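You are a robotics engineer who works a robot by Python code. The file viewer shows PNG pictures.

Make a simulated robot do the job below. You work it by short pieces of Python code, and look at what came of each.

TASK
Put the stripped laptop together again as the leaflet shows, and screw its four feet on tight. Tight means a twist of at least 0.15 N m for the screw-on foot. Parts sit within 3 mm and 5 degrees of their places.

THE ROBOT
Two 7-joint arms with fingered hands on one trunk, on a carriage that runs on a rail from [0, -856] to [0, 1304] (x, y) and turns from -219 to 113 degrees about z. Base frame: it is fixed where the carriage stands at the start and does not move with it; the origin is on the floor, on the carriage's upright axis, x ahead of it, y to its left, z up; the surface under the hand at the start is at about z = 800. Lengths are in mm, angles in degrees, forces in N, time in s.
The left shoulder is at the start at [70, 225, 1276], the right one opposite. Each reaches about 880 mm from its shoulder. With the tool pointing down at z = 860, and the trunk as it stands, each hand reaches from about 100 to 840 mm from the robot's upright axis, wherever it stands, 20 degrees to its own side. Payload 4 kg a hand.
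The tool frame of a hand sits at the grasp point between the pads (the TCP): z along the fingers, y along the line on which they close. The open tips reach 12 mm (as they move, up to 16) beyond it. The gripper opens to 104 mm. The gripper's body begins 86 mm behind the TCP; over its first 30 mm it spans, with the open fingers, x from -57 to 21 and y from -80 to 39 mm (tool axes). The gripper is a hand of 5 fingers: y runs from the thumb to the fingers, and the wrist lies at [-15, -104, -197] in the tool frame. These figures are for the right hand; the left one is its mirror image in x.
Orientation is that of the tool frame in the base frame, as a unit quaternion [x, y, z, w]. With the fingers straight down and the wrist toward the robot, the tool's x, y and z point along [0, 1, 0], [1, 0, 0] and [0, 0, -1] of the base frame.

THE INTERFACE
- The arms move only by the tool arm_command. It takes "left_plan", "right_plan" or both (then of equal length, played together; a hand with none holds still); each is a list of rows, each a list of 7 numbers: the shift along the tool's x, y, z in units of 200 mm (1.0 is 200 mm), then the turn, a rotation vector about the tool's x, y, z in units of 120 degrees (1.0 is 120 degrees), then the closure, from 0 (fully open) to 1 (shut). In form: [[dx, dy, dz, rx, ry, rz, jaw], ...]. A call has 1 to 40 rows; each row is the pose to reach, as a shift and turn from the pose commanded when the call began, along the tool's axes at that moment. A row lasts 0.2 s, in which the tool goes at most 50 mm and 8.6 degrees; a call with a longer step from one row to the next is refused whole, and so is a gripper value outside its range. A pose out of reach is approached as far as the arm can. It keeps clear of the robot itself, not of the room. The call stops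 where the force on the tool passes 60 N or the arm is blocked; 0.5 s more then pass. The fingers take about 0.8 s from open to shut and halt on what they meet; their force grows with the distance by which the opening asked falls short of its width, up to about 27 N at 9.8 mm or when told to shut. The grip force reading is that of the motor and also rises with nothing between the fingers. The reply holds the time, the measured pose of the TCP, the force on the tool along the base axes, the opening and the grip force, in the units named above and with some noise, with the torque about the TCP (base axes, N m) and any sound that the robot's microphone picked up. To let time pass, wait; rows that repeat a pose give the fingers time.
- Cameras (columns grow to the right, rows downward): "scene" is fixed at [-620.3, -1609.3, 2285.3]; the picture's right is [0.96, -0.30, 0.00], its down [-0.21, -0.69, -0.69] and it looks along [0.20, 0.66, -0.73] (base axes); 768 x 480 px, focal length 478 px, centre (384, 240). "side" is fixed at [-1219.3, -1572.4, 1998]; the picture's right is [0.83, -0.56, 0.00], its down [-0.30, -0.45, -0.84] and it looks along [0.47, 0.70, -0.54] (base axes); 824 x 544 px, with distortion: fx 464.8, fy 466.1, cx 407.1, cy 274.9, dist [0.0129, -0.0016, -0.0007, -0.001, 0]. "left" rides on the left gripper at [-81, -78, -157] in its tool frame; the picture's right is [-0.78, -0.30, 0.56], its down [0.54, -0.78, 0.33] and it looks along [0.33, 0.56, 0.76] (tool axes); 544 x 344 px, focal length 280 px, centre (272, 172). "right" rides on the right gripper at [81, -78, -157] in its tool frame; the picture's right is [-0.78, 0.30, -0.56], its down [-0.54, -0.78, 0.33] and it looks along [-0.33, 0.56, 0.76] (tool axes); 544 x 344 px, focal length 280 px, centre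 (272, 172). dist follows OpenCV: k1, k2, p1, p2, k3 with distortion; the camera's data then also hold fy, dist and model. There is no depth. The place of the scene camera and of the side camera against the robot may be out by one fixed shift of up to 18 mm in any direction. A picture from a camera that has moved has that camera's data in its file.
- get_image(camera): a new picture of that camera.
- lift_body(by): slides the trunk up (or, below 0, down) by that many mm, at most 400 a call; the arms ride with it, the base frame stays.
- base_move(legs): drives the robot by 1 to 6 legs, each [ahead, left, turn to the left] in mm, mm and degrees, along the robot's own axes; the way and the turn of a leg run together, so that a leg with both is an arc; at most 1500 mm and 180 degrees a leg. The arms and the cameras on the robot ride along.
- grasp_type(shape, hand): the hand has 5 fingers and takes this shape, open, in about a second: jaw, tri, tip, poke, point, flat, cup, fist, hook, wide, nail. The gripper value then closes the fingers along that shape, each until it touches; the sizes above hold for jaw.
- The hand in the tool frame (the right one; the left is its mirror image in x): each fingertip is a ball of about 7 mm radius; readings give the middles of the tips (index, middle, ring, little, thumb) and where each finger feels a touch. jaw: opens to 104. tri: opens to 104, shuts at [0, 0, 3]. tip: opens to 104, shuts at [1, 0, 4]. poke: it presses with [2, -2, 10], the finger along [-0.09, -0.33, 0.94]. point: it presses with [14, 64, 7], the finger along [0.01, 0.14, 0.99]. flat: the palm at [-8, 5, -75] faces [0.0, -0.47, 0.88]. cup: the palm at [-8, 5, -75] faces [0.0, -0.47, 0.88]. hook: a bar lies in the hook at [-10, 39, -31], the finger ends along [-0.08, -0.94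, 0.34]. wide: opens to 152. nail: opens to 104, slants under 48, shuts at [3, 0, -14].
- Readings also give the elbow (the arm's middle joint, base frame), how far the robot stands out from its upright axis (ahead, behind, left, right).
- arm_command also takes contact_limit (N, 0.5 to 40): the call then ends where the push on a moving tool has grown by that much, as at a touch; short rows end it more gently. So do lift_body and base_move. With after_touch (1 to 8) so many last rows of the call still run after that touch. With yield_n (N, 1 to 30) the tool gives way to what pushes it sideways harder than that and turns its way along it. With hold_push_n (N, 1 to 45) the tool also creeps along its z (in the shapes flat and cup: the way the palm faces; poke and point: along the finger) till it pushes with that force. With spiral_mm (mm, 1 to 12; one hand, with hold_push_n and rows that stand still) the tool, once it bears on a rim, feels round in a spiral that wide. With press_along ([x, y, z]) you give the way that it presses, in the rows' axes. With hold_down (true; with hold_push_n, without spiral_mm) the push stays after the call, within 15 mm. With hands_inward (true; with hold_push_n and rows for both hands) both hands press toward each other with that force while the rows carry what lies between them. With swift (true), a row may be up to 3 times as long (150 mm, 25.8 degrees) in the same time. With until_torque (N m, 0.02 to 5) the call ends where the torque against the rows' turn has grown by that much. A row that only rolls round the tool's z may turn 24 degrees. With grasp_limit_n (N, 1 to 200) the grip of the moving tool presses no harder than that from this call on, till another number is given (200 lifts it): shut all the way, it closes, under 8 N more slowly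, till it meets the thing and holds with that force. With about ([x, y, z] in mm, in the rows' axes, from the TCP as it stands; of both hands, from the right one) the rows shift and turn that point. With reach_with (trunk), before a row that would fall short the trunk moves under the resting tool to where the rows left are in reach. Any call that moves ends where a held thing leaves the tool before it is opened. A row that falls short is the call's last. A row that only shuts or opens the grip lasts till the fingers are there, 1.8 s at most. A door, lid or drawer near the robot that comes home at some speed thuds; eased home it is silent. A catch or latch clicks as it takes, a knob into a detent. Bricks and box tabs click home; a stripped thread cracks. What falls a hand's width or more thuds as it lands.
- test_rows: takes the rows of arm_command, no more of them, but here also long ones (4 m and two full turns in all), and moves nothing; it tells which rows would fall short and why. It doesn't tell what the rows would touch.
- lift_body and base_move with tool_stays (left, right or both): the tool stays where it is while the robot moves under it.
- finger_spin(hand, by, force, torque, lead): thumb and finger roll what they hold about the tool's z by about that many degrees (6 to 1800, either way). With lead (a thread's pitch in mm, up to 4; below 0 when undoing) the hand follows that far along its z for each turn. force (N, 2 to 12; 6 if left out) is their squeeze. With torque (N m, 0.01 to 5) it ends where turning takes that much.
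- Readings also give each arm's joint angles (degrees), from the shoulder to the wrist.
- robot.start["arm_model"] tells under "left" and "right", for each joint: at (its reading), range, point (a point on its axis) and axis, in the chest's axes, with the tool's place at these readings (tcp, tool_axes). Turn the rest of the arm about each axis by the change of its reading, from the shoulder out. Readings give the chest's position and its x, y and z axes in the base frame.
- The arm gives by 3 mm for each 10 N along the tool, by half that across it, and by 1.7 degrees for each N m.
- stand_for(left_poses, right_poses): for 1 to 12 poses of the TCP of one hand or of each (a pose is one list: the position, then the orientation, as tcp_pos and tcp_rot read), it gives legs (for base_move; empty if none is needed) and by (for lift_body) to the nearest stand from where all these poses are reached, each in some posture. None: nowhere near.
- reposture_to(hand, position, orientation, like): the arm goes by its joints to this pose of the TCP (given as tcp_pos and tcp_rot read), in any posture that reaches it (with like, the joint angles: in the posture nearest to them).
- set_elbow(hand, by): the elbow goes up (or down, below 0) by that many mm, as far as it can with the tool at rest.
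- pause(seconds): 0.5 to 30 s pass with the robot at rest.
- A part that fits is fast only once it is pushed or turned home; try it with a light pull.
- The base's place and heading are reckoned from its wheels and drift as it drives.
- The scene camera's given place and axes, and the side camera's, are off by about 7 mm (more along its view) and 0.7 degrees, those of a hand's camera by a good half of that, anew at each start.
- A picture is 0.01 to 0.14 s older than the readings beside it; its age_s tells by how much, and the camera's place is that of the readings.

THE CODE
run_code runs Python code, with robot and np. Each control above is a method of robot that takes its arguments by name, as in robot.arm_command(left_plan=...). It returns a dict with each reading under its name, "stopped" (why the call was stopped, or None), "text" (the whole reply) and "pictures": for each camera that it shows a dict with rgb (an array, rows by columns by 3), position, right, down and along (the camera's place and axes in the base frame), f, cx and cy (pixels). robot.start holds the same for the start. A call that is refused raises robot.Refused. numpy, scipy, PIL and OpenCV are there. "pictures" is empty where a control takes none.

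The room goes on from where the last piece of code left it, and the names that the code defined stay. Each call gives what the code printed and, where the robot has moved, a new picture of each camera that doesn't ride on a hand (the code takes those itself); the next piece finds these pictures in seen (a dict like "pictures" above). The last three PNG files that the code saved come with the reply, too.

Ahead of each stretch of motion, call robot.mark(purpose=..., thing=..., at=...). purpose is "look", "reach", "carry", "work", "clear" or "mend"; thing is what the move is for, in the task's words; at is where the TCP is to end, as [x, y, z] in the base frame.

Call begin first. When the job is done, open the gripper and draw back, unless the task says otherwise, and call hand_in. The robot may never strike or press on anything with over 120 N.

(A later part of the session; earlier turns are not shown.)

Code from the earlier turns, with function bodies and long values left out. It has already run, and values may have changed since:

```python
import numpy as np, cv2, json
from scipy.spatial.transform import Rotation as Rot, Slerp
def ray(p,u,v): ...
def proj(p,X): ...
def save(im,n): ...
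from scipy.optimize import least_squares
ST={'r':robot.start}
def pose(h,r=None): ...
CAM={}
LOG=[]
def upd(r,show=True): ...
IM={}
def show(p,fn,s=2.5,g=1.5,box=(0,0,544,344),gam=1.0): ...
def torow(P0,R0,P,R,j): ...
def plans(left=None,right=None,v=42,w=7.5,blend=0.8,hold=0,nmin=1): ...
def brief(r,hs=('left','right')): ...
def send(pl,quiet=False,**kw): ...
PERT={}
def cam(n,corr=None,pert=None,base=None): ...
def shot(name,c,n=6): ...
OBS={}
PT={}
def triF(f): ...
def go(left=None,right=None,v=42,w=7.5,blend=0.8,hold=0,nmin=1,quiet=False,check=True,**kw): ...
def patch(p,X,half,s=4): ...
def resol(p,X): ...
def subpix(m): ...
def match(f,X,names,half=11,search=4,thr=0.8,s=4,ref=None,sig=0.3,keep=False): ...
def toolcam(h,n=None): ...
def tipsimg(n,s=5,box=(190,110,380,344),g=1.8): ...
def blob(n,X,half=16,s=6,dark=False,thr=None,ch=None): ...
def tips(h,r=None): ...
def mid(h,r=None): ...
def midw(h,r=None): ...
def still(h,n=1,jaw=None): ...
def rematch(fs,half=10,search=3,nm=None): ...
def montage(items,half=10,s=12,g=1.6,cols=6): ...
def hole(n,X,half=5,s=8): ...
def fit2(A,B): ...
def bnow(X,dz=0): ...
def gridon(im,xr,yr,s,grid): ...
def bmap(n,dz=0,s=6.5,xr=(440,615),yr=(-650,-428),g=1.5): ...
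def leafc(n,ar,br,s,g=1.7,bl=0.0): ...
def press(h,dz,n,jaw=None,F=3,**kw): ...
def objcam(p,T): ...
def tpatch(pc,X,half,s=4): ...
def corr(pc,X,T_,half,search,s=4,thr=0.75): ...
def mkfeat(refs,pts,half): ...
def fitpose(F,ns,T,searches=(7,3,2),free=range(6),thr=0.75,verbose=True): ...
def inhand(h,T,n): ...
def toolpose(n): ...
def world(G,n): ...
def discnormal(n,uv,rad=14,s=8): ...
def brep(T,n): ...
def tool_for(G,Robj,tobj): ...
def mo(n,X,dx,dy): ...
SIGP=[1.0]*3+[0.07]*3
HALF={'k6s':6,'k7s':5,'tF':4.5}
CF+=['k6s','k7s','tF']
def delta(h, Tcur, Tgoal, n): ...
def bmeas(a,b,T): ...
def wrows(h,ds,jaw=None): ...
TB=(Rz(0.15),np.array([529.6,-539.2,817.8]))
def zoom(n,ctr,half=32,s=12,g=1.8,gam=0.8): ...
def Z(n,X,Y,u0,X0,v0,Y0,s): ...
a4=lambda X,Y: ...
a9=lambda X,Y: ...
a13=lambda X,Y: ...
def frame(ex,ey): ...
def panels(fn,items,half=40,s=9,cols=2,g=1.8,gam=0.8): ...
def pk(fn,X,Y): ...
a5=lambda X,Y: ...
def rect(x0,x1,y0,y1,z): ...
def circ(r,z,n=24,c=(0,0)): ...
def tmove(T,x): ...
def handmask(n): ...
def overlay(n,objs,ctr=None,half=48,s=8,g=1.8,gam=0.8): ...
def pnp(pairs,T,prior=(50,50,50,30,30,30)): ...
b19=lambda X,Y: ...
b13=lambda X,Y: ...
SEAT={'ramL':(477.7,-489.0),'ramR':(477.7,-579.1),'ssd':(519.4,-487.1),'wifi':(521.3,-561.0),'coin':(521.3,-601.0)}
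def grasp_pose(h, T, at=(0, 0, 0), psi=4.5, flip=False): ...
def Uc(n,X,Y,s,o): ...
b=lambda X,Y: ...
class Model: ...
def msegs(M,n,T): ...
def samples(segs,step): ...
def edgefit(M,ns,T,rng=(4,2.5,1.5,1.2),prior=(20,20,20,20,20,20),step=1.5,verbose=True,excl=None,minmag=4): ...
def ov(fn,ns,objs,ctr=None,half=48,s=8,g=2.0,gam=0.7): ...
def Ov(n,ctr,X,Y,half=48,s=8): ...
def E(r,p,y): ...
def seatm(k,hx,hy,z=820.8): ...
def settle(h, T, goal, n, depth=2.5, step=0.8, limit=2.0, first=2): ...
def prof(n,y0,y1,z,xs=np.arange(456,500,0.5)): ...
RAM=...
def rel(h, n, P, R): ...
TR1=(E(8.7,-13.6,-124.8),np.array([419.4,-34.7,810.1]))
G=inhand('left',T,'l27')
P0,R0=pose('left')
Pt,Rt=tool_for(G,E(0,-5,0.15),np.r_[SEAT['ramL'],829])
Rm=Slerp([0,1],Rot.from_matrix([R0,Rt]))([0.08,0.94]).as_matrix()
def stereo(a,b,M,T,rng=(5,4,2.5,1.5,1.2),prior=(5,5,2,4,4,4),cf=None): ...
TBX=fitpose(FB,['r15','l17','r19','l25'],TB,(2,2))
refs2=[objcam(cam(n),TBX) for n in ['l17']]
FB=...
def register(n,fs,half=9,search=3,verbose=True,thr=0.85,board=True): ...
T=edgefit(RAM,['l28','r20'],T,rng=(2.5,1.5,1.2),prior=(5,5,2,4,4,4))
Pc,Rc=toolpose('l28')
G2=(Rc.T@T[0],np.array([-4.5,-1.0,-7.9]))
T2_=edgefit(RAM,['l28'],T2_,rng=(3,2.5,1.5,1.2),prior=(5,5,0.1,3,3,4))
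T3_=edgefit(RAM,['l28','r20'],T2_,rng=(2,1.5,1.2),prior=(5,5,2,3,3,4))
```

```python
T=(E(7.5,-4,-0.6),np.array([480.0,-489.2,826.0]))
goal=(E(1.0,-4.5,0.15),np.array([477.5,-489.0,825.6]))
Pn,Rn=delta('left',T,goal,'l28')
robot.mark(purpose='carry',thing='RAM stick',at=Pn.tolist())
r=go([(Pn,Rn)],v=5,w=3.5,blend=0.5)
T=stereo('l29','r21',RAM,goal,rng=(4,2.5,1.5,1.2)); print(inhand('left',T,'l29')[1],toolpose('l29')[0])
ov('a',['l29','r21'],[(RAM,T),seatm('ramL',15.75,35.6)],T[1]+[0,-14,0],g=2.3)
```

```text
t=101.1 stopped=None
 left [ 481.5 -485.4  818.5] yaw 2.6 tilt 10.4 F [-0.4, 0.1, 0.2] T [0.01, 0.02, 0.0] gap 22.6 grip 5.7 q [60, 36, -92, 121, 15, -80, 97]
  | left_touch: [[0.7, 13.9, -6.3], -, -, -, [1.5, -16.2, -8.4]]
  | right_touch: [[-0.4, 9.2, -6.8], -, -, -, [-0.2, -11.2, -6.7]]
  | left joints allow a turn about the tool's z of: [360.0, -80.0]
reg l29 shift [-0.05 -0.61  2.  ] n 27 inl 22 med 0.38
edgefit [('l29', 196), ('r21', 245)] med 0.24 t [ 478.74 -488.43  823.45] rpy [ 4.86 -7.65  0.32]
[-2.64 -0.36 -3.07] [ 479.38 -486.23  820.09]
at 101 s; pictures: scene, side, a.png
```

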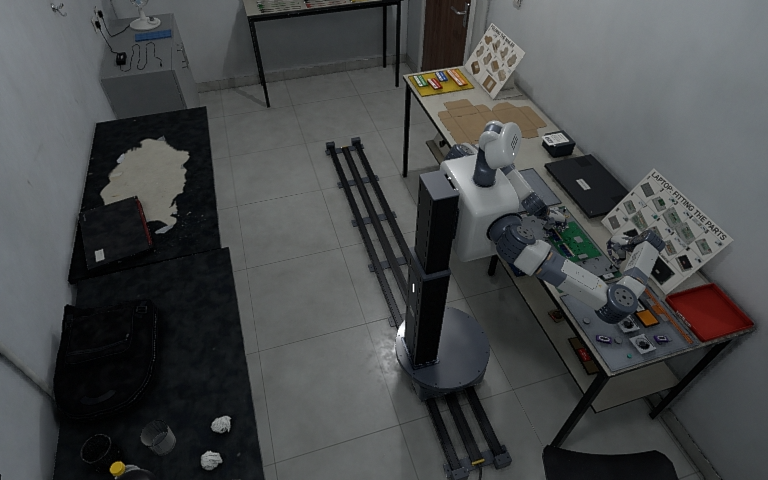

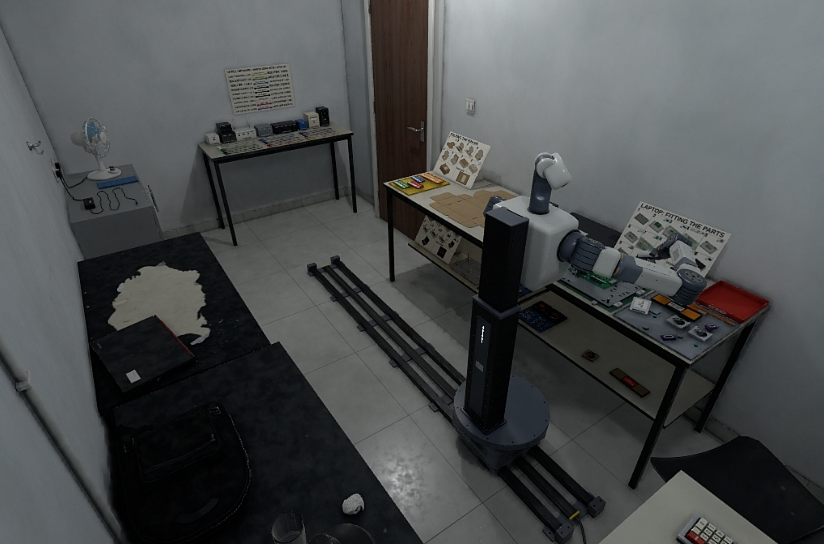

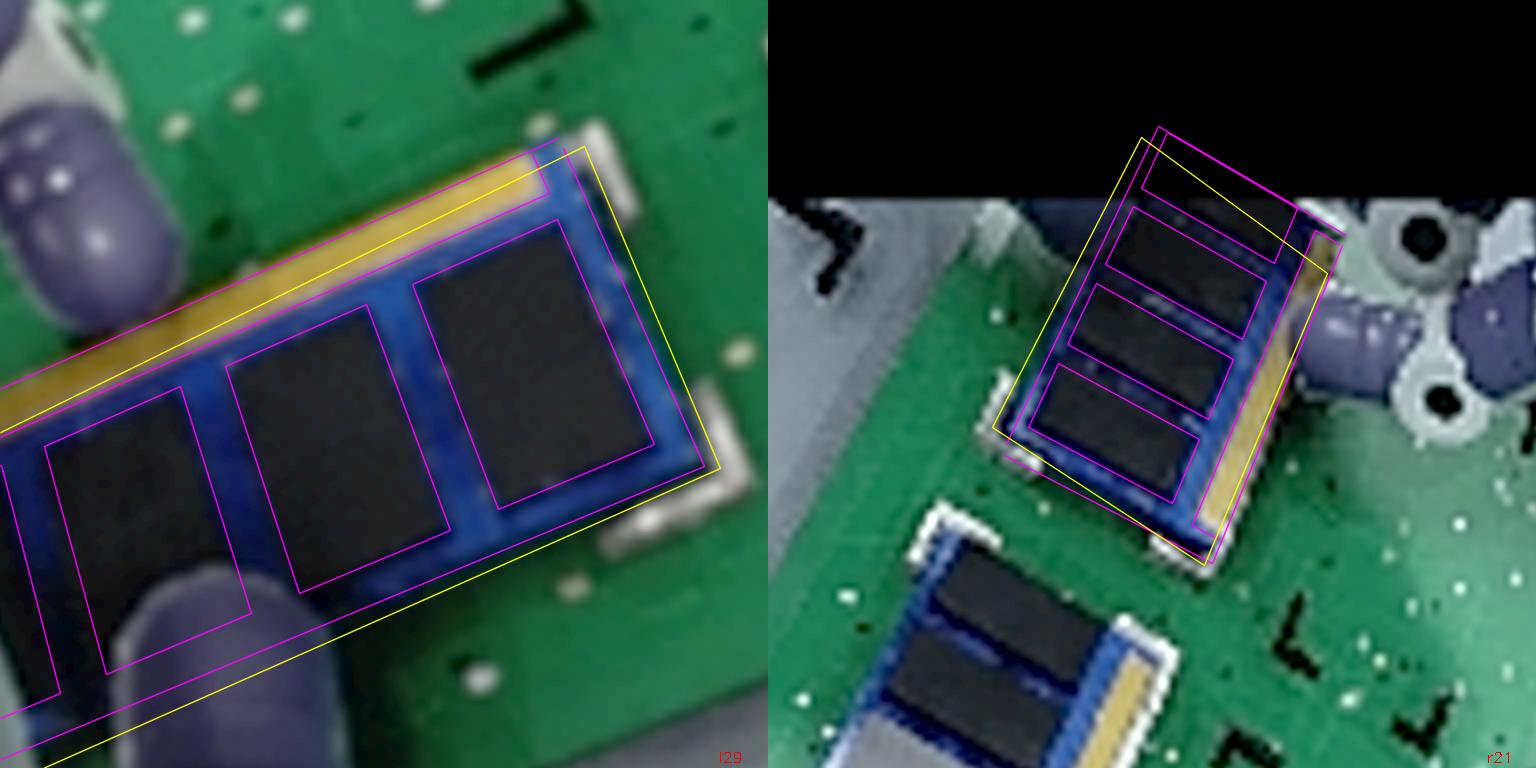

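```python
for i in range(5):
    p=robot.get_image(camera='left')['pictures']['left']; t_,C_=CAM['left']; M=np.stack([p['right'],p['down'],p['along']],1)@C_.T
    print(p['position']-M@t_,p['age_s'],np.abs(p['rgb'].astype(float)-IM['l29']['rgb']).mean())
T=stereo('l30','r22',RAM,T,rng=(2.5,1.5,1.2)); print(inhand('left',T,'l30')[1],toolpose('l30')[0])
panels('a',[('l30',T[1]+[0,-10,0]),('r22',T[1]+[0,-10,0])],half=48,s=8,g=2.8)
```

```text
[ 479.46 -485.91  817.99] 0.017 0.7452672566119471
[ 479.46 -485.91  817.99] 0.017 1.4880390019379846
[ 479.46 -485.91  817.99] 0.017 0.6345207050843593
[ 479.46 -485.91  817.99] 0.017 4.363003377222983
[ 479.46 -485.91  817.99] 0.017 3.655799347355221
reg l30 shift [-0.05 -0.61  2.  ] n 27 inl 22 med 0.39
edgefit [('l30', 196), ('r22', 244)] med 0.24 t [ 478.78 -488.4   823.34] rpy [ 4.91 -8.07  0.29]
[-2.6  -0.34 -2.96] [ 479.38 -486.23  820.08]
at 101 s; pictures: a.png
```

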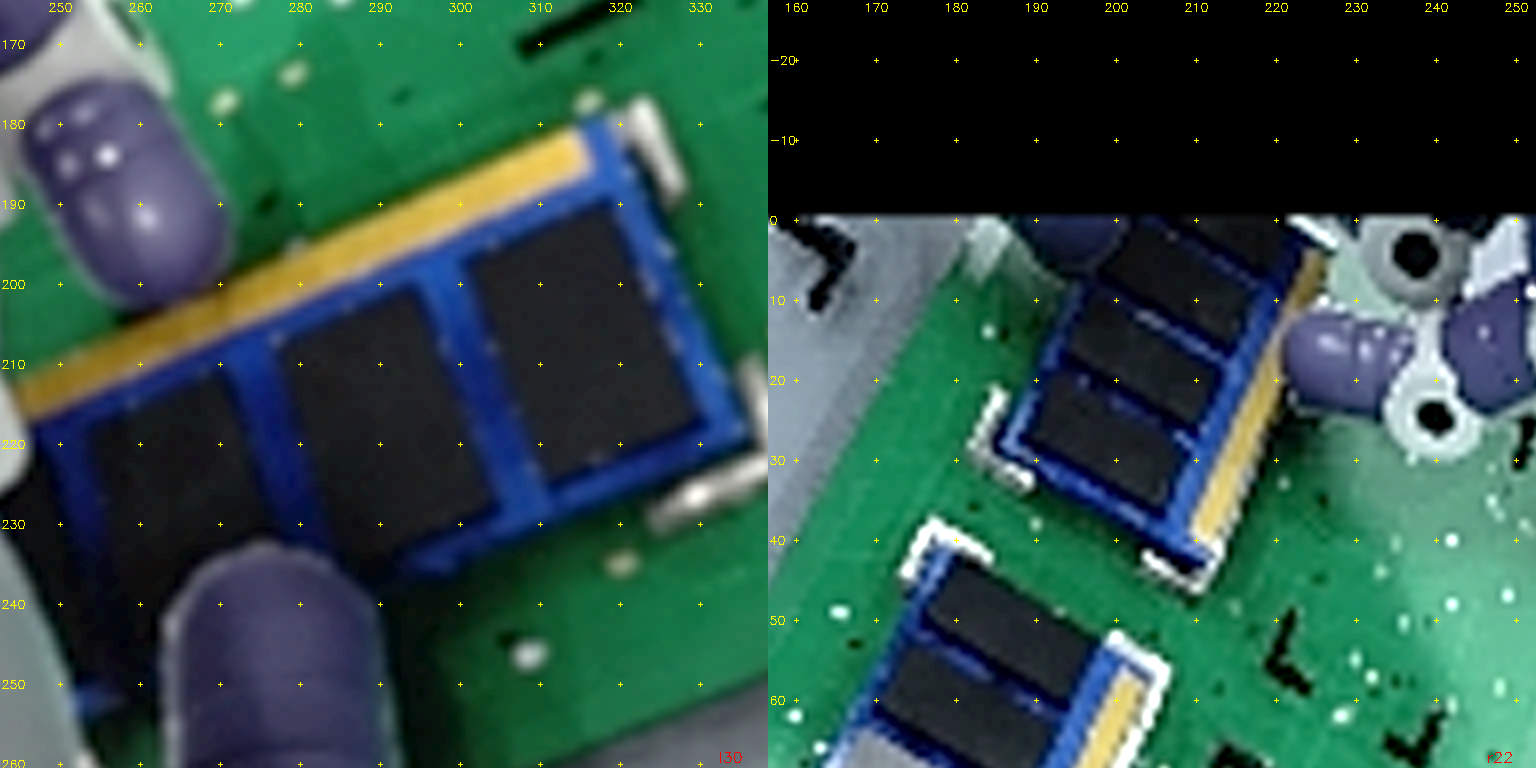

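```python
import inspect
print(T)
print(pose('left'), pose('right'))
```

```text
(array([[ 0.99, -0.02, -0.14],
       [ 0.01,  1.  , -0.09],
       [ 0.14,  0.08,  0.99]]), array([ 478.78, -488.4 ,  823.34]))
(array([ 481.5, -485.4,  818.5]), array([[-0.03,  0.99,  0.11],
       [ 0.99,  0.04, -0.14],
       [-0.14,  0.11, -0.98]])) (array([ 559.4, -725.1,  900.5]), array([[-0.98,  0.18,  0.  ],
       [ 0.18,  0.98,  0.  ],
       [ 0.  ,  0.  , -1.  ]]))
at 101 s; pictures: none, as the robot has not moved
```

```python
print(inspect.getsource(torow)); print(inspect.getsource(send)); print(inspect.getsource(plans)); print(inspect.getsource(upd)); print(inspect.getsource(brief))
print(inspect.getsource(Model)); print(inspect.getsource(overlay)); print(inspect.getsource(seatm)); print(RAM.__dict__ if hasattr(RAM,'__dict__') else RAM)
T=stereo('l31','r23',RAM,T)
TG=(E(0,0,0.15),np.array([477.6,-489.0,819.8]))
ov('a',['l31','r23'],[(RAM,T)],ctr=T[1])
save(IM['l31']['rgb'],'b.png'); print(ST['r']['text'])
```

```text
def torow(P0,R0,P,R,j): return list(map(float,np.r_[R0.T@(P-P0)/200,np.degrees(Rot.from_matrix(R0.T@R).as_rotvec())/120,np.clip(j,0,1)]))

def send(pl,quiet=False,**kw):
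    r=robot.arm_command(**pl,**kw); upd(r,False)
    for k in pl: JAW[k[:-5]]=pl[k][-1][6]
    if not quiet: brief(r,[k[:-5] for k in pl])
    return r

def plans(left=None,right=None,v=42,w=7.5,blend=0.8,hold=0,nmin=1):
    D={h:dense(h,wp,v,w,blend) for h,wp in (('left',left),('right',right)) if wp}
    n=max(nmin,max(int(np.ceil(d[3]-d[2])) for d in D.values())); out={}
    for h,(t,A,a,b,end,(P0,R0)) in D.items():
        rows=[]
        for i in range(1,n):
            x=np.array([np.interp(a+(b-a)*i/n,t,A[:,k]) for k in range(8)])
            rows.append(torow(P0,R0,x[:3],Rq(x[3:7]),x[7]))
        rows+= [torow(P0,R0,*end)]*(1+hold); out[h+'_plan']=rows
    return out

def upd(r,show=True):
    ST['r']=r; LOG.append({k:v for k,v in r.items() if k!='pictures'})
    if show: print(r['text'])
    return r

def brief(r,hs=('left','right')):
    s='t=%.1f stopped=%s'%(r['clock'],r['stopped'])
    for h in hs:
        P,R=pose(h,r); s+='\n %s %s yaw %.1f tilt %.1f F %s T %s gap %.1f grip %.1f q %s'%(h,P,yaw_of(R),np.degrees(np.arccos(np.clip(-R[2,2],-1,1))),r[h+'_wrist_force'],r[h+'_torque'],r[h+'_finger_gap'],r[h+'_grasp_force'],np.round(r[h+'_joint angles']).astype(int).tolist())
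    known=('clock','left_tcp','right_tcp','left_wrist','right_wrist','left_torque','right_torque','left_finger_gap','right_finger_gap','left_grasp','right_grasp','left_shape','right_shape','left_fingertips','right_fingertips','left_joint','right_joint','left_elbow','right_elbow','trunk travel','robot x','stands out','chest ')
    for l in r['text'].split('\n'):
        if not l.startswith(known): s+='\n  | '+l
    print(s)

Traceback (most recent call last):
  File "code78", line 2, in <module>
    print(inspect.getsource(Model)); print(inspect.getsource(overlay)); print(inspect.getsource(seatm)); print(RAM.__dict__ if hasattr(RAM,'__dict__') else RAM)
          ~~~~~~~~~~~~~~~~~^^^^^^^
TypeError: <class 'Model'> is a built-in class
at 101 s; pictures: none, as the robot has not moved
```

```python
print(RAM.__dict__)
T=stereo('l31','r23',RAM,T)
TG=(E(0,0,0.15),np.array([477.6,-489.0,819.8]))
ov('a',['l31','r23'],[(RAM,T)],ctr=T[1])
save(IM['l31']['rgb'],'b.png'); print(ST['r']['text'])
```

```text
{'boxes': [(-15, 15, -34.8, 34.8, -2.0, 0, 's'), (-13.2, 7.3, -32.2, -19.2, 0, 2.0, 't'), (-13.2, 7.3, -15.1, -2.0999999999999996, 0, 2.0, 't'), (-13.2, 7.3, 2.0999999999999996, 15.1, 0, 2.0, 't'), (-13.2, 7.3, 19.2, 32.2, 0, 2.0, 't')], 'lines': [((10.7, -32.3, 0), (10.7, 32.3, 0)), ((10.7, -32.3, 0), (14.6, -32.3, 0)), ((10.7, 32.3, 0), (14.6, 32.3, 0))], 'cyls': []}
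reg l31 shift [-0.04 -0.61  2.  ] n 27 inl 22 med 0.38
edgefit [('l31', 197), ('r23', 243)] med 0.24 t [ 478.76 -488.39  823.36] rpy [ 4.86 -8.1   0.28]
clock: 101.1
left_tcp_pos: [481.5, -485.4, 818.5]
left_tcp_rot: [0.691, 0.717, -0.011, 0.09]
left_wrist_force: [-0.4, 0.1, 0.2]
left_torque: [0.01, 0.02, 0.0]
left_finger_gap: 22.6
left_grasp_force: 5.7
left_shape: nail
left_fingertips: [[-1.9, 17.8, -13.2], [8.1, -2.2, -59.2], [24.8, -4.4, -65.1], [37.1, -6.3, -69.4], [-0.4, -21.2, -14.4]]
left_touch: [[0.7, 13.9, -6.3], -, -, -, [1.5, -16.2, -8.4]]
left_joint angles: [60.3, 35.7, -92.4, 121.0, 15.1, -79.9, 97.4]
left_elbow: [315.8, -132.2, 1032.5]
right_tcp_pos: [559.4, -725.1, 900.5]
right_tcp_rot: [0.088, 0.996, 0.002, 0.0]
right_wrist_force: [-0.9, -0.7, 0.1]
right_torque: [0.0, -0.02, -0.02]
right_finger_gap: 13.3
right_grasp_force: 3.5
right_shape: nail
right_fingertips: [[2.7, 14.3, -12.8], [-9.3, -3.1, -52.8], [-25.0, -5.8, -60.6], [-36.3, -7.3, -66.5], [2.2, -15.8, -13.7]]
right_touch: [[-0.4, 9.2, -6.8], -, -, -, [-0.2, -11.2, -6.7]]
right_joint angles: [68.5, 49.9, -71.9, 89.9, 103.1, -64.6, -48.0]
right_elbow: [289.0, -1011.0, 1095.8]
left joints allow a turn about the tool's z of: [360.0, -80.0]
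trunk travel left (down, up): [-672.0, 268.0]
robot x, y, heading: [1.9, -538.1, 0.1]
stands out: [624.0, 228.0, 2063.0, 548.0]
chest position: [0.0, -538.7, 1175.3]
chest axes: [[1.0, 0.0029, 0.0], [-0.0029, 1.0, -0.0001], [0.0, 0.0001, 1.0]]
at 101 s; pictures: a.png, b.png
```

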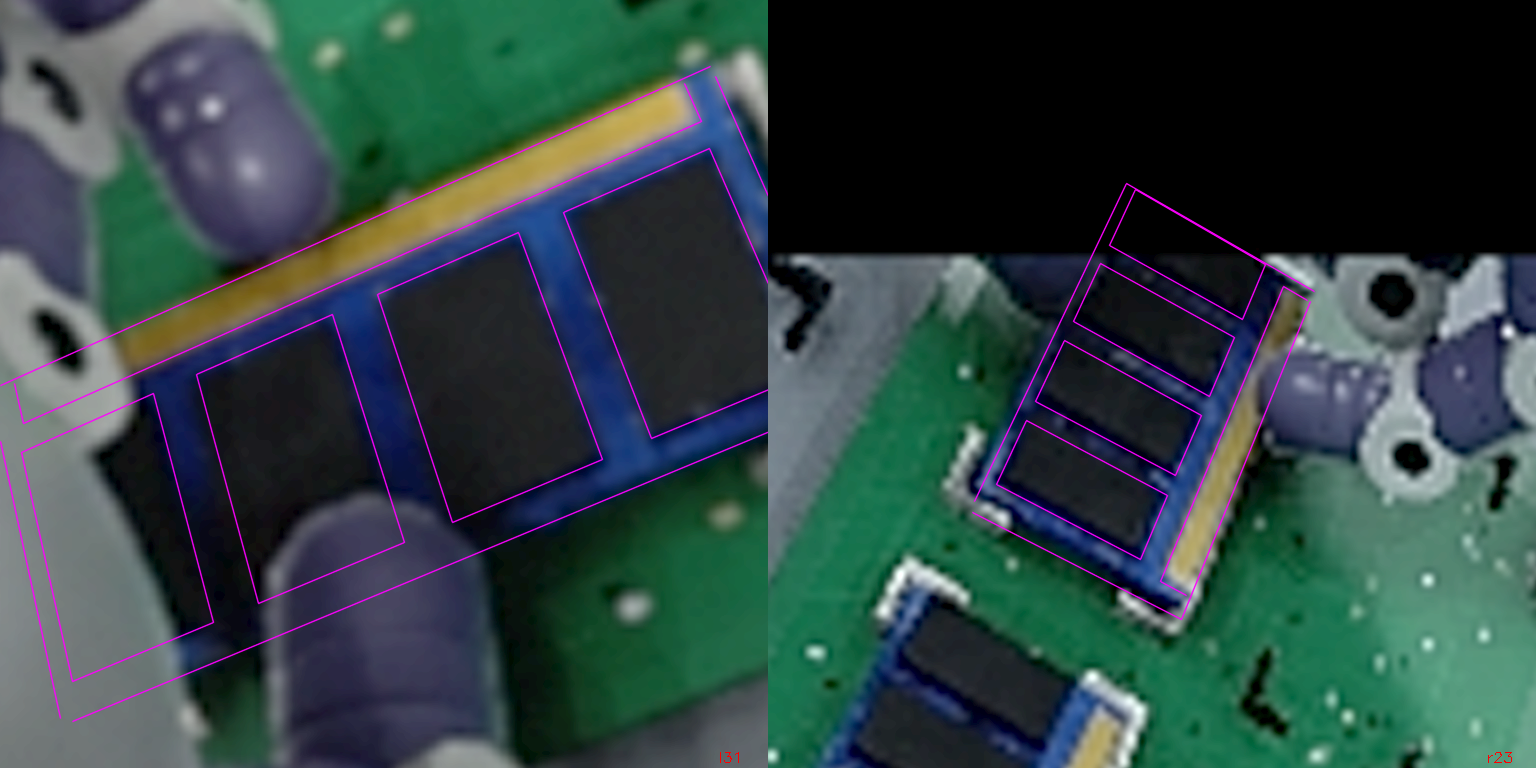

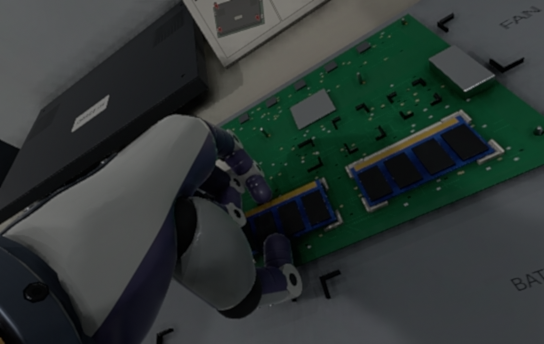

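```python
robot.mark(purpose='carry',thing='second RAM stick',at=[480,-486,815])
T1=(T[0],T[1]+np.array([-0.3,-0.2,0.8]))
settle('left',T1,(E(1,-6,0.2),np.array([477.6,-489,821.2])),'l31',depth=2.5)
T=stereo('l32','r24',RAM,lambda:(E(1,-6,0.2),np.array([477.6,-489,821.2])))
ov('a',['l32','r24'],[(RAM,T)],ctr=T[1]); print(ST['r']['left_touch'])
```

```text
t=102.8 stopped=None
 left [ 479.3 -486.1  814.5] yaw 2.3 tilt 12.9 F [-0.8, 0.0, 0.6] T [-0.01, 0.03, 0.01] gap 22.7 grip 6.0 q [59, 38, -91, 121, 16, -75, 98]
  | left_touch: [[2.2, 14.6, -7.3], -, -, -, [2.0, -16.1, -8.2]]
  | right_touch: [[-0.6, 9.7, -7.0], -, -, -, [-0.1, -10.8, -6.7]]
  | left joints allow a turn about the tool's z of: [360.0, -90.0]
reg l32 shift [-1.71 -0.43  1.26] n 30 inl 21 med 0.39
edgefit [('l32', 170), ('r24', 231)] med 0.31 t [ 478.13 -488.84  820.56] rpy [-0.53 -9.16  0.05]
[[2.2, 14.6, -7.3], None, None, None, [2.0, -16.1, -8.2]]
at 103 s; pictures: scene, side, a.png
```

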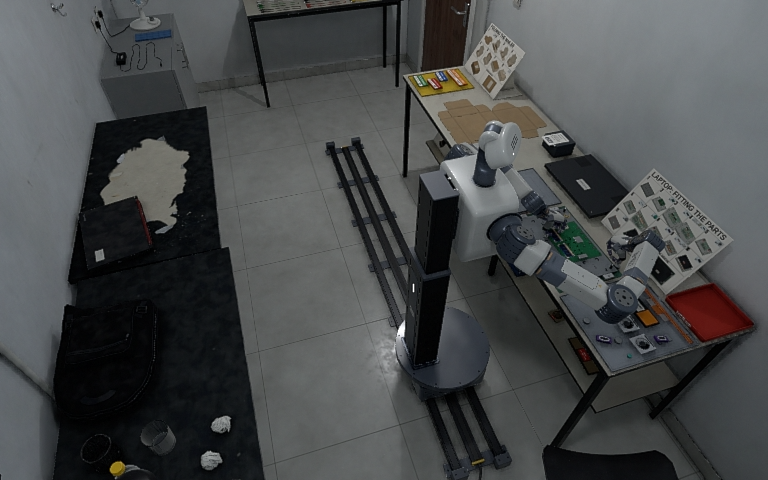

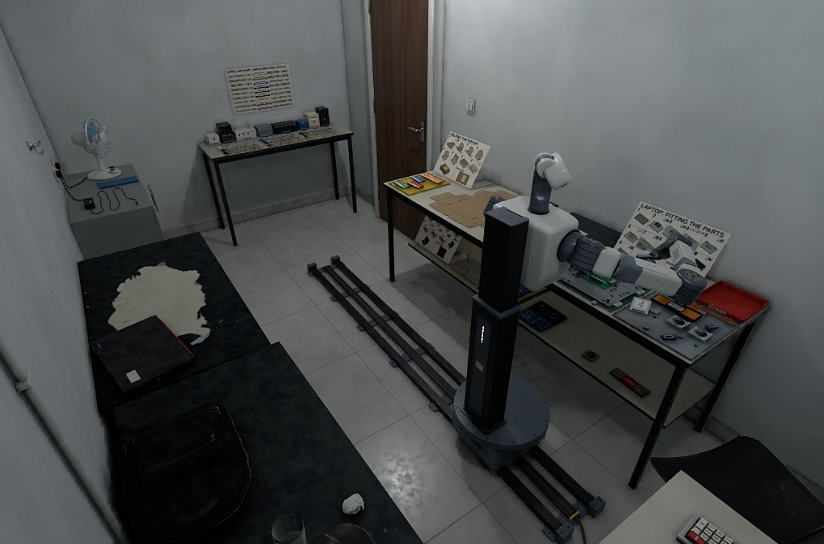

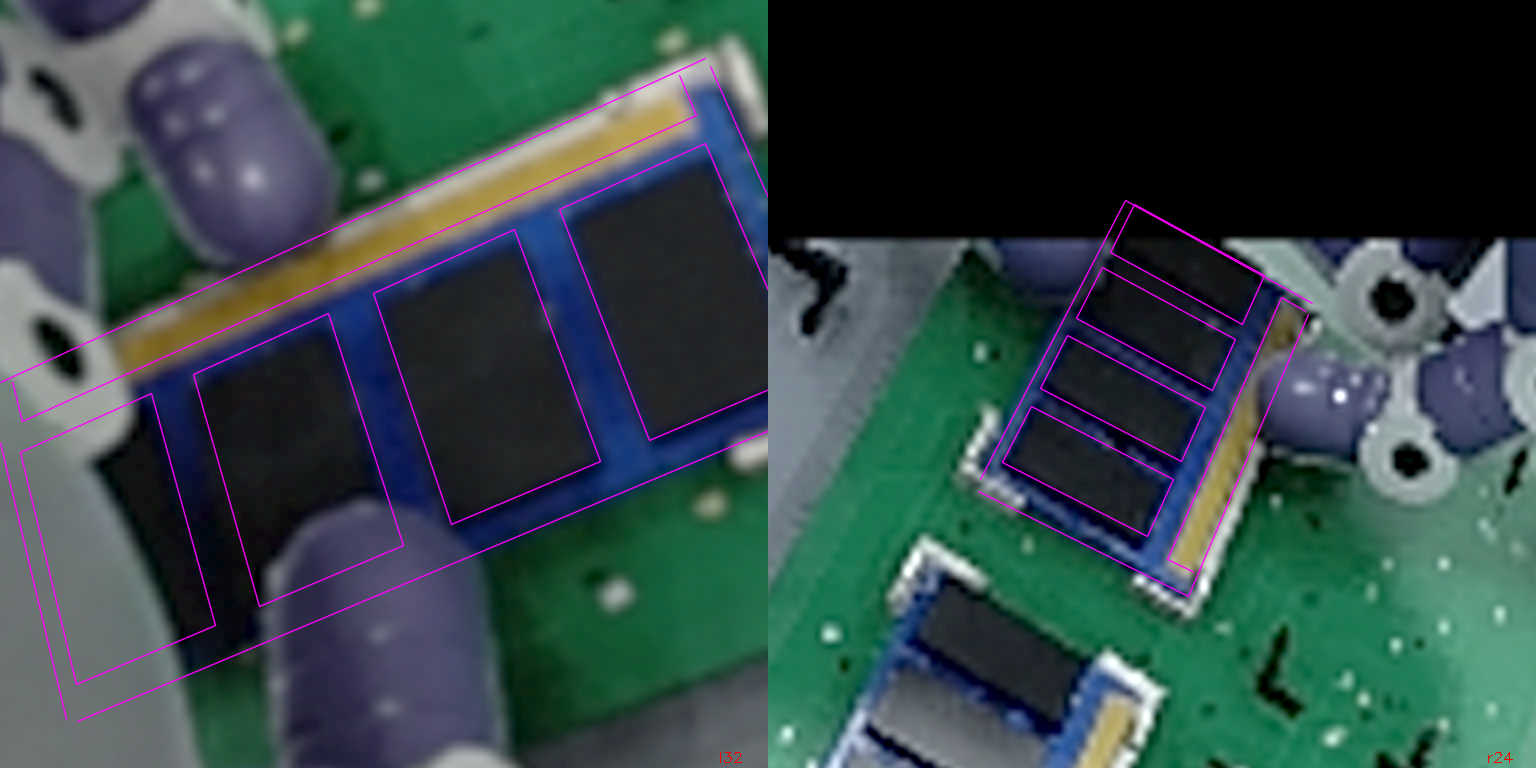

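```python
send(wrows('left',[(0,0,-0.8),(0,0,-1.6),(0,0,-2.4),(0,0,-3.2)]),contact_limit=1.5)
T=stereo('l33','r25',RAM,lambda:(E(0,-4,0.2),np.array([477.6,-489,820.2])))
ov('a',['l33','r25'],[],ctr=T[1]); print(ST['r']['left_touch'])
```

```text
t=104.0 stopped=stopped in row 3 (left hand): the force on the tool changed by as much as was asked; the commanded pose now lies on the row's line, as far along as the tool got
 left [ 479.  -486.8  812.3] yaw 2.5 tilt 12.7 F [1.0, 0.7, -0.4] T [-0.03, 0.09, 0.0] gap 22.9 grip 6.0 q [59, 38, -92, 120, 16, -74, 99]
  | left_touch: [[2.0, 15.3, -6.1], -, -, -, [1.9, -15.3, -8.2]]
  | right_touch: [[-0.5, 8.5, -7.4], -, -, -, [0.3, -10.7, -6.8]]
  | left joints allow a turn about the tool's z of: [360.0, -90.0]
  | heard: snap
  | stopped in row 3 (left hand): the force on the tool changed by as much as was asked; the commanded pose now lies on the row's line, as far along as the tool got
reg l33 shift [-1.8  -1.79  1.67] n 26 inl 19 med 0.40
edgefit [('l33', 183), ('r25', 248)] med 0.29 t [ 478.35 -489.41  820.04] rpy [ -0.43 -11.98  -0.28]
[[2.0, 15.3, -6.1], None, None, None, [1.9, -15.3, -8.2]]
at 104 s; pictures: scene, side, a.png
```

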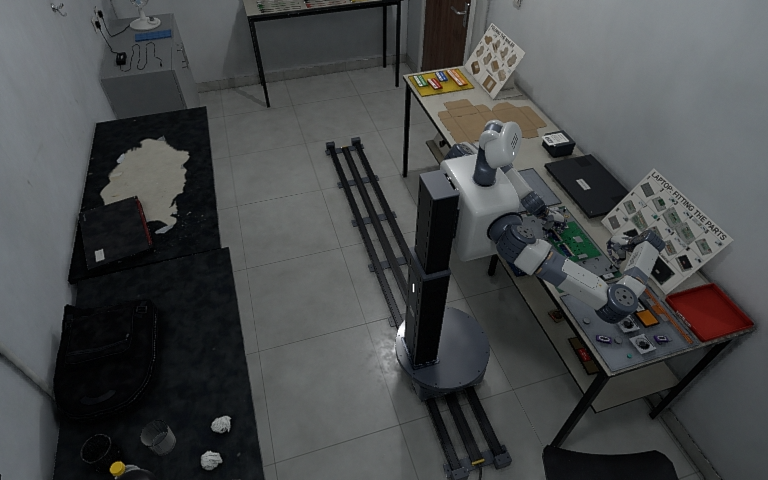

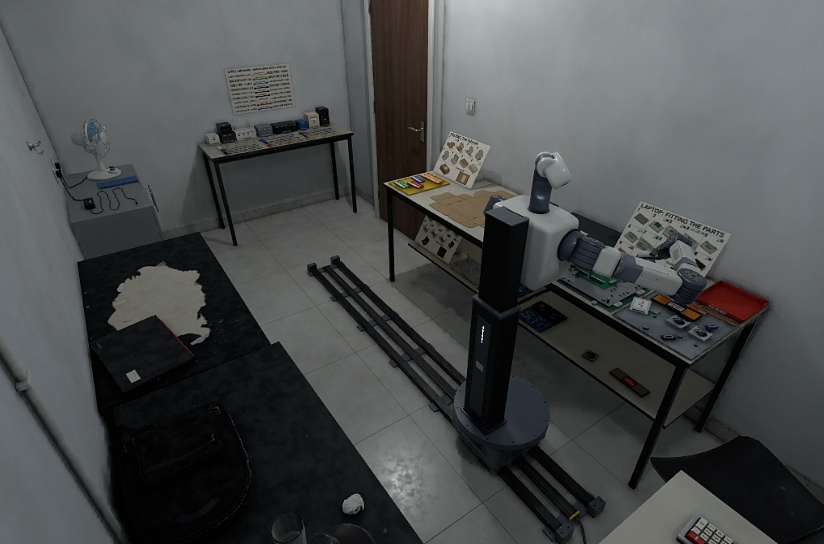

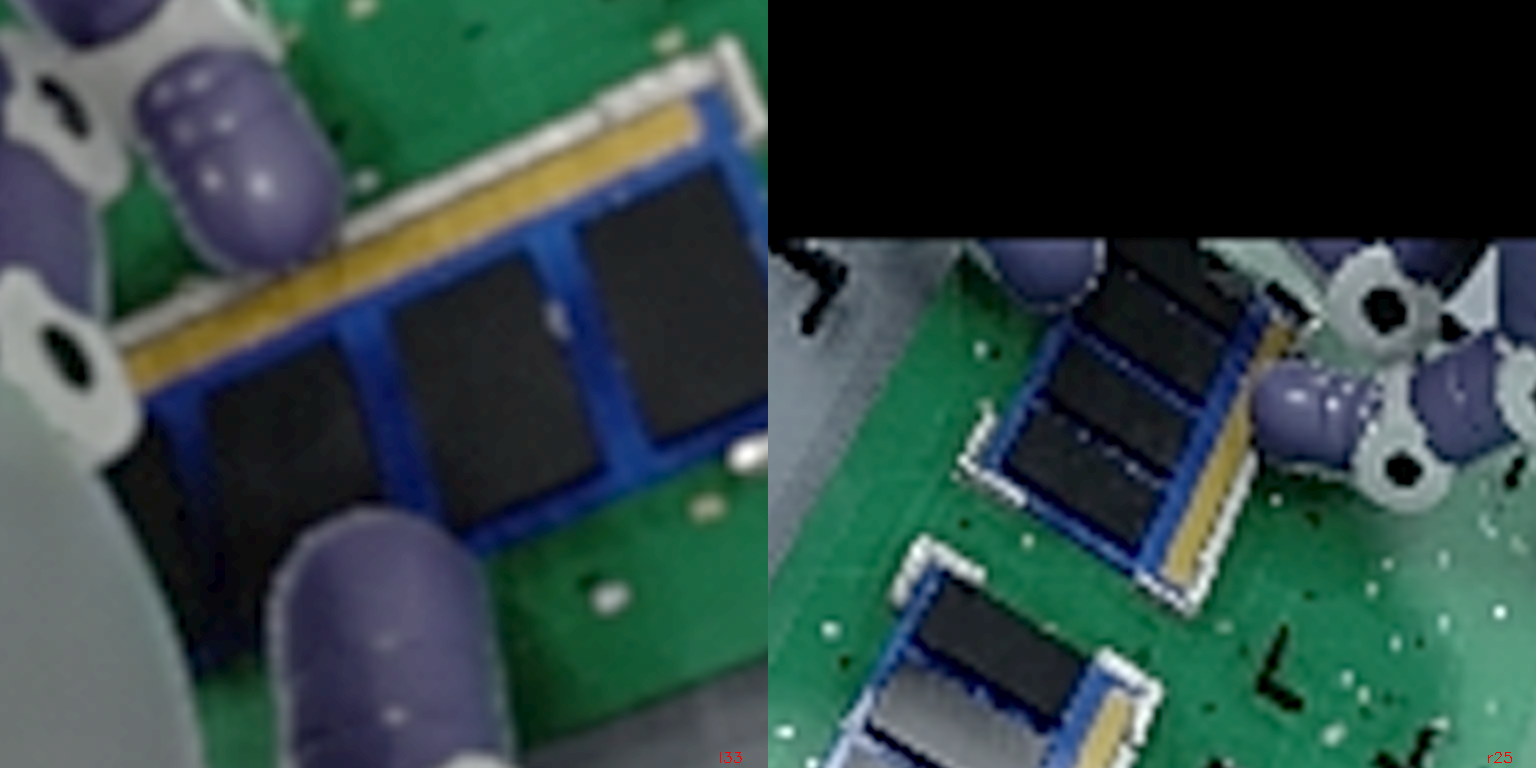

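```python
for i,r in enumerate(LOG):
    t=r['text']
    hs=[l for l in t.split('\n') if l.startswith('heard')]
    print(i,r['clock'],r['left_tcp_pos'],r['left_finger_gap'],r['left_wrist_force'],r['right_tcp_pos'],hs)
```

```text
0 3.6 [565.0, -629.7, 1140.2] 103.4 [-0.5, 0.2, 0.4] [320.1, -969.0, 1086.7] []
1 5.4 [565.2, -629.9, 1039.4] 103.4 [-1.3, -0.7, 0.4] [319.6, -967.9, 989.0] []
2 7.5 [488.8, -399.9, 984.9] 103.6 [-0.2, -0.5, -0.4] [520.4, -939.8, 973.8] []
3 10.1 [430.4, -68.1, 961.2] 103.6 [0.4, 0.5, 0.6] [789.0, -840.6, 1053.4] []
4 10.7 [430.3, -67.8, 960.8] 103.6 [0.0, -0.2, 0.0] [788.4, -830.9, 1051.8] []
5 12.8 [430.2, -68.0, 961.2] 103.6 [0.6, -0.3, 0.5] [569.3, -878.8, 1060.7] []
6 16.7 [430.3, -68.4, 961.3] 103.6 [0.1, -0.2, -0.8] [469.1, -651.1, 975.7] []
7 17.6 [430.3, -68.2, 961.2] 103.6 [0.1, 0.0, 0.3] [469.5, -651.3, 975.7] []
8 18.5 [430.3, -68.3, 961.2] 103.3 [-0.2, 0.3, 0.1] [469.5, -651.2, 975.6] []
9 22.6 [451.6, -205.2, 925.2] 104.0 [0.4, 0.4, 0.6] [469.6, -651.3, 975.6] []
10 24.5 [451.5, -205.2, 924.8] 104.0 [-0.5, -0.7, 0.5] [458.7, -544.2, 843.3] []
11 25.8 [451.5, -205.1, 924.8] 104.0 [0.0, 0.1, 0.3] [459.9, -547.1, 814.5] []
12 26.8 [451.4, -205.1, 924.7] 104.0 [1.0, 0.0, 0.0] [459.6, -547.2, 808.7] []
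13 28.1 [451.2, -205.2, 924.9] 104.0 [0.3, 0.1, 0.3] [460.7, -547.1, 806.7] []
14 28.8 [451.3, -205.2, 924.8] 104.0 [0.0, -0.2, 0.7] [460.6, -547.1, 806.4] []
15 29.8 [451.5, -205.1, 924.8] 104.0 [1.0, -0.4, -0.1] [460.1, -547.2, 828.8] []
16 32.5 [449.5, -209.4, 810.9] 40.3 [-0.7, -0.7, -0.5] [559.2, -725.3, 900.0] []
17 33.7 [449.4, -209.8, 806.9] 36.1 [-0.5, -0.7, 3.3] [559.1, -725.5, 899.7] []
18 35.0 [449.1, -210.1, 806.6] 22.9 [0.1, -1.0, 3.4] [559.0, -725.6, 899.8] []
19 37.0 [454.3, -201.7, 829.4] 21.0 [0.2, 0.7, -2.5] [559.4, -725.3, 899.6] []
20 38.0 [454.4, -201.8, 829.2] 21.0 [0.1, -0.5, -1.1] [559.4, -725.3, 899.6] []
21 39.4 [453.7, -202.5, 808.4] 20.8 [0.9, 0.0, -0.9] [559.3, -725.4, 899.7] []
22 40.2 [455.0, -200.8, 808.2] 20.8 [0.1, -1.0, -1.2] [559.3, -725.4, 899.6] []
23 41.8 [455.2, -200.4, 810.0] 31.6 [-0.6, -0.2, -0.6] [559.1, -725.4, 899.7] []
24 42.8 [453.3, -204.2, 807.7] 31.6 [0.2, 0.1, -0.4] [559.2, -725.4, 899.7] []
25 43.8 [455.4, -204.9, 805.9] 31.0 [0.1, -0.1, 4.2] [559.0, -725.6, 899.7] []
26 45.3 [453.9, -204.1, 807.3] 23.0 [-0.5, 0.2, 2.5] [559.1, -725.6, 899.7] []
27 46.7 [454.3, -203.9, 821.5] 20.9 [0.3, -0.6, -0.8] [559.3, -725.3, 899.7] []
28 53.8 [561.0, -533.6, 831.8] 20.3 [0.7, 0.3, -2.1] [559.3, -725.5, 899.5] []
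29 54.9 [561.8, -534.8, 825.5] 20.3 [-0.4, 0.4, -2.6] [559.4, -725.4, 899.5] []
30 57.2 [562.7, -535.2, 811.7] 20.3 [0.2, 0.8, -0.5] [559.2, -725.3, 899.7] []
31 58.3 [562.4, -535.2, 811.5] 20.5 [0.1, -0.1, 2.9] [558.9, -725.3, 899.7] []
32 59.2 [561.5, -535.7, 811.7] 31.5 [0.0, -0.7, 0.9] [559.0, -725.5, 899.8] []
33 61.3 [499.7, -398.9, 904.6] 40.0 [-0.3, 0.3, 0.3] [559.0, -725.1, 899.7] []
34 62.9 [455.6, -235.1, 884.7] 40.0 [0.2, -1.2, -0.3] [559.1, -725.7, 899.8] []
35 64.4 [429.1, -103.2, 851.0] 41.1 [-0.1, 0.2, -0.3] [559.0, -725.6, 899.9] []
36 66.0 [430.1, -102.4, 801.6] 41.1 [-0.3, 0.1, 1.0] [559.0, -725.5, 900.0] []
37 68.1 [430.7, -102.1, 802.1] 24.4 [2.0, -0.2, 2.5] [559.1, -725.6, 899.9] []
38 69.4 [430.8, -102.4, 804.5] 31.2 [-0.1, -1.3, -0.4] [559.0, -725.5, 900.0] []
39 70.9 [430.9, -102.6, 804.9] 24.8 [-0.3, -0.4, 0.3] [559.1, -725.6, 900.0] []
40 75.3 [478.8, -579.1, 824.3] 24.2 [-1.4, 0.6, 0.0] [559.1, -725.6, 900.0] []
41 76.6 [478.5, -579.4, 817.9] 23.8 [-0.7, -0.2, -0.6] [559.1, -725.7, 899.9] []
42 79.0 [478.1, -578.5, 812.1] 23.7 [-0.2, -0.2, 0.3] [559.0, -725.5, 900.0] []
43 79.8 [479.8, -577.2, 812.9] 30.9 [0.7, 0.0, 0.2] [559.1, -725.5, 900.0] []
44 81.3 [475.6, -545.8, 861.7] 40.5 [0.1, -1.0, -0.5] [559.1, -725.5, 899.9] []
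45 83.4 [449.6, -339.4, 975.9] 40.5 [0.2, -0.2, -1.1] [559.7, -725.6, 900.1] []
46 89.7 [420.9, -49.2, 965.6] 40.4 [-0.4, 0.1, -1.2] [559.7, -725.7, 900.2] []
47 91.6 [421.4, -34.9, 818.8] 40.4 [-0.4, -0.3, 0.7] [559.7, -725.6, 900.2] []
48 92.8 [422.1, -40.6, 801.4] 40.4 [-0.9, 0.8, 0.8] [559.6, -725.2, 900.5] []
49 94.8 [422.5, -40.0, 803.1] 23.7 [1.0, 0.1, 2.5] [559.4, -725.2, 900.6] []
50 100.0 [481.3, -486.0, 819.3] 22.6 [0.3, -0.2, 0.1] [559.5, -725.0, 900.7] []
51 101.1 [481.5, -485.4, 818.5] 22.6 [-0.4, 0.1, 0.2] [559.4, -725.1, 900.5] []
52 102.8 [479.3, -486.1, 814.5] 22.7 [-0.8, 0.0, 0.6] [559.4, -725.1, 900.6] []
53 104.0 [479.0, -486.8, 812.3] 22.9 [1.0, 0.7, -0.4] [559.5, -725.0, 900.5] ['heard: snap']
at 104 s; pictures: none, as the robot has not moved
```

```python
show(IM['r4'],'a.png',s=3,g=1.3); show(IM['r5'],'b.png',s=3,g=1.3); show(IM['r3'],'c.png',s=3,g=1.3)
```

```text
at 104 s; pictures: a.png, b.png, c.png
```

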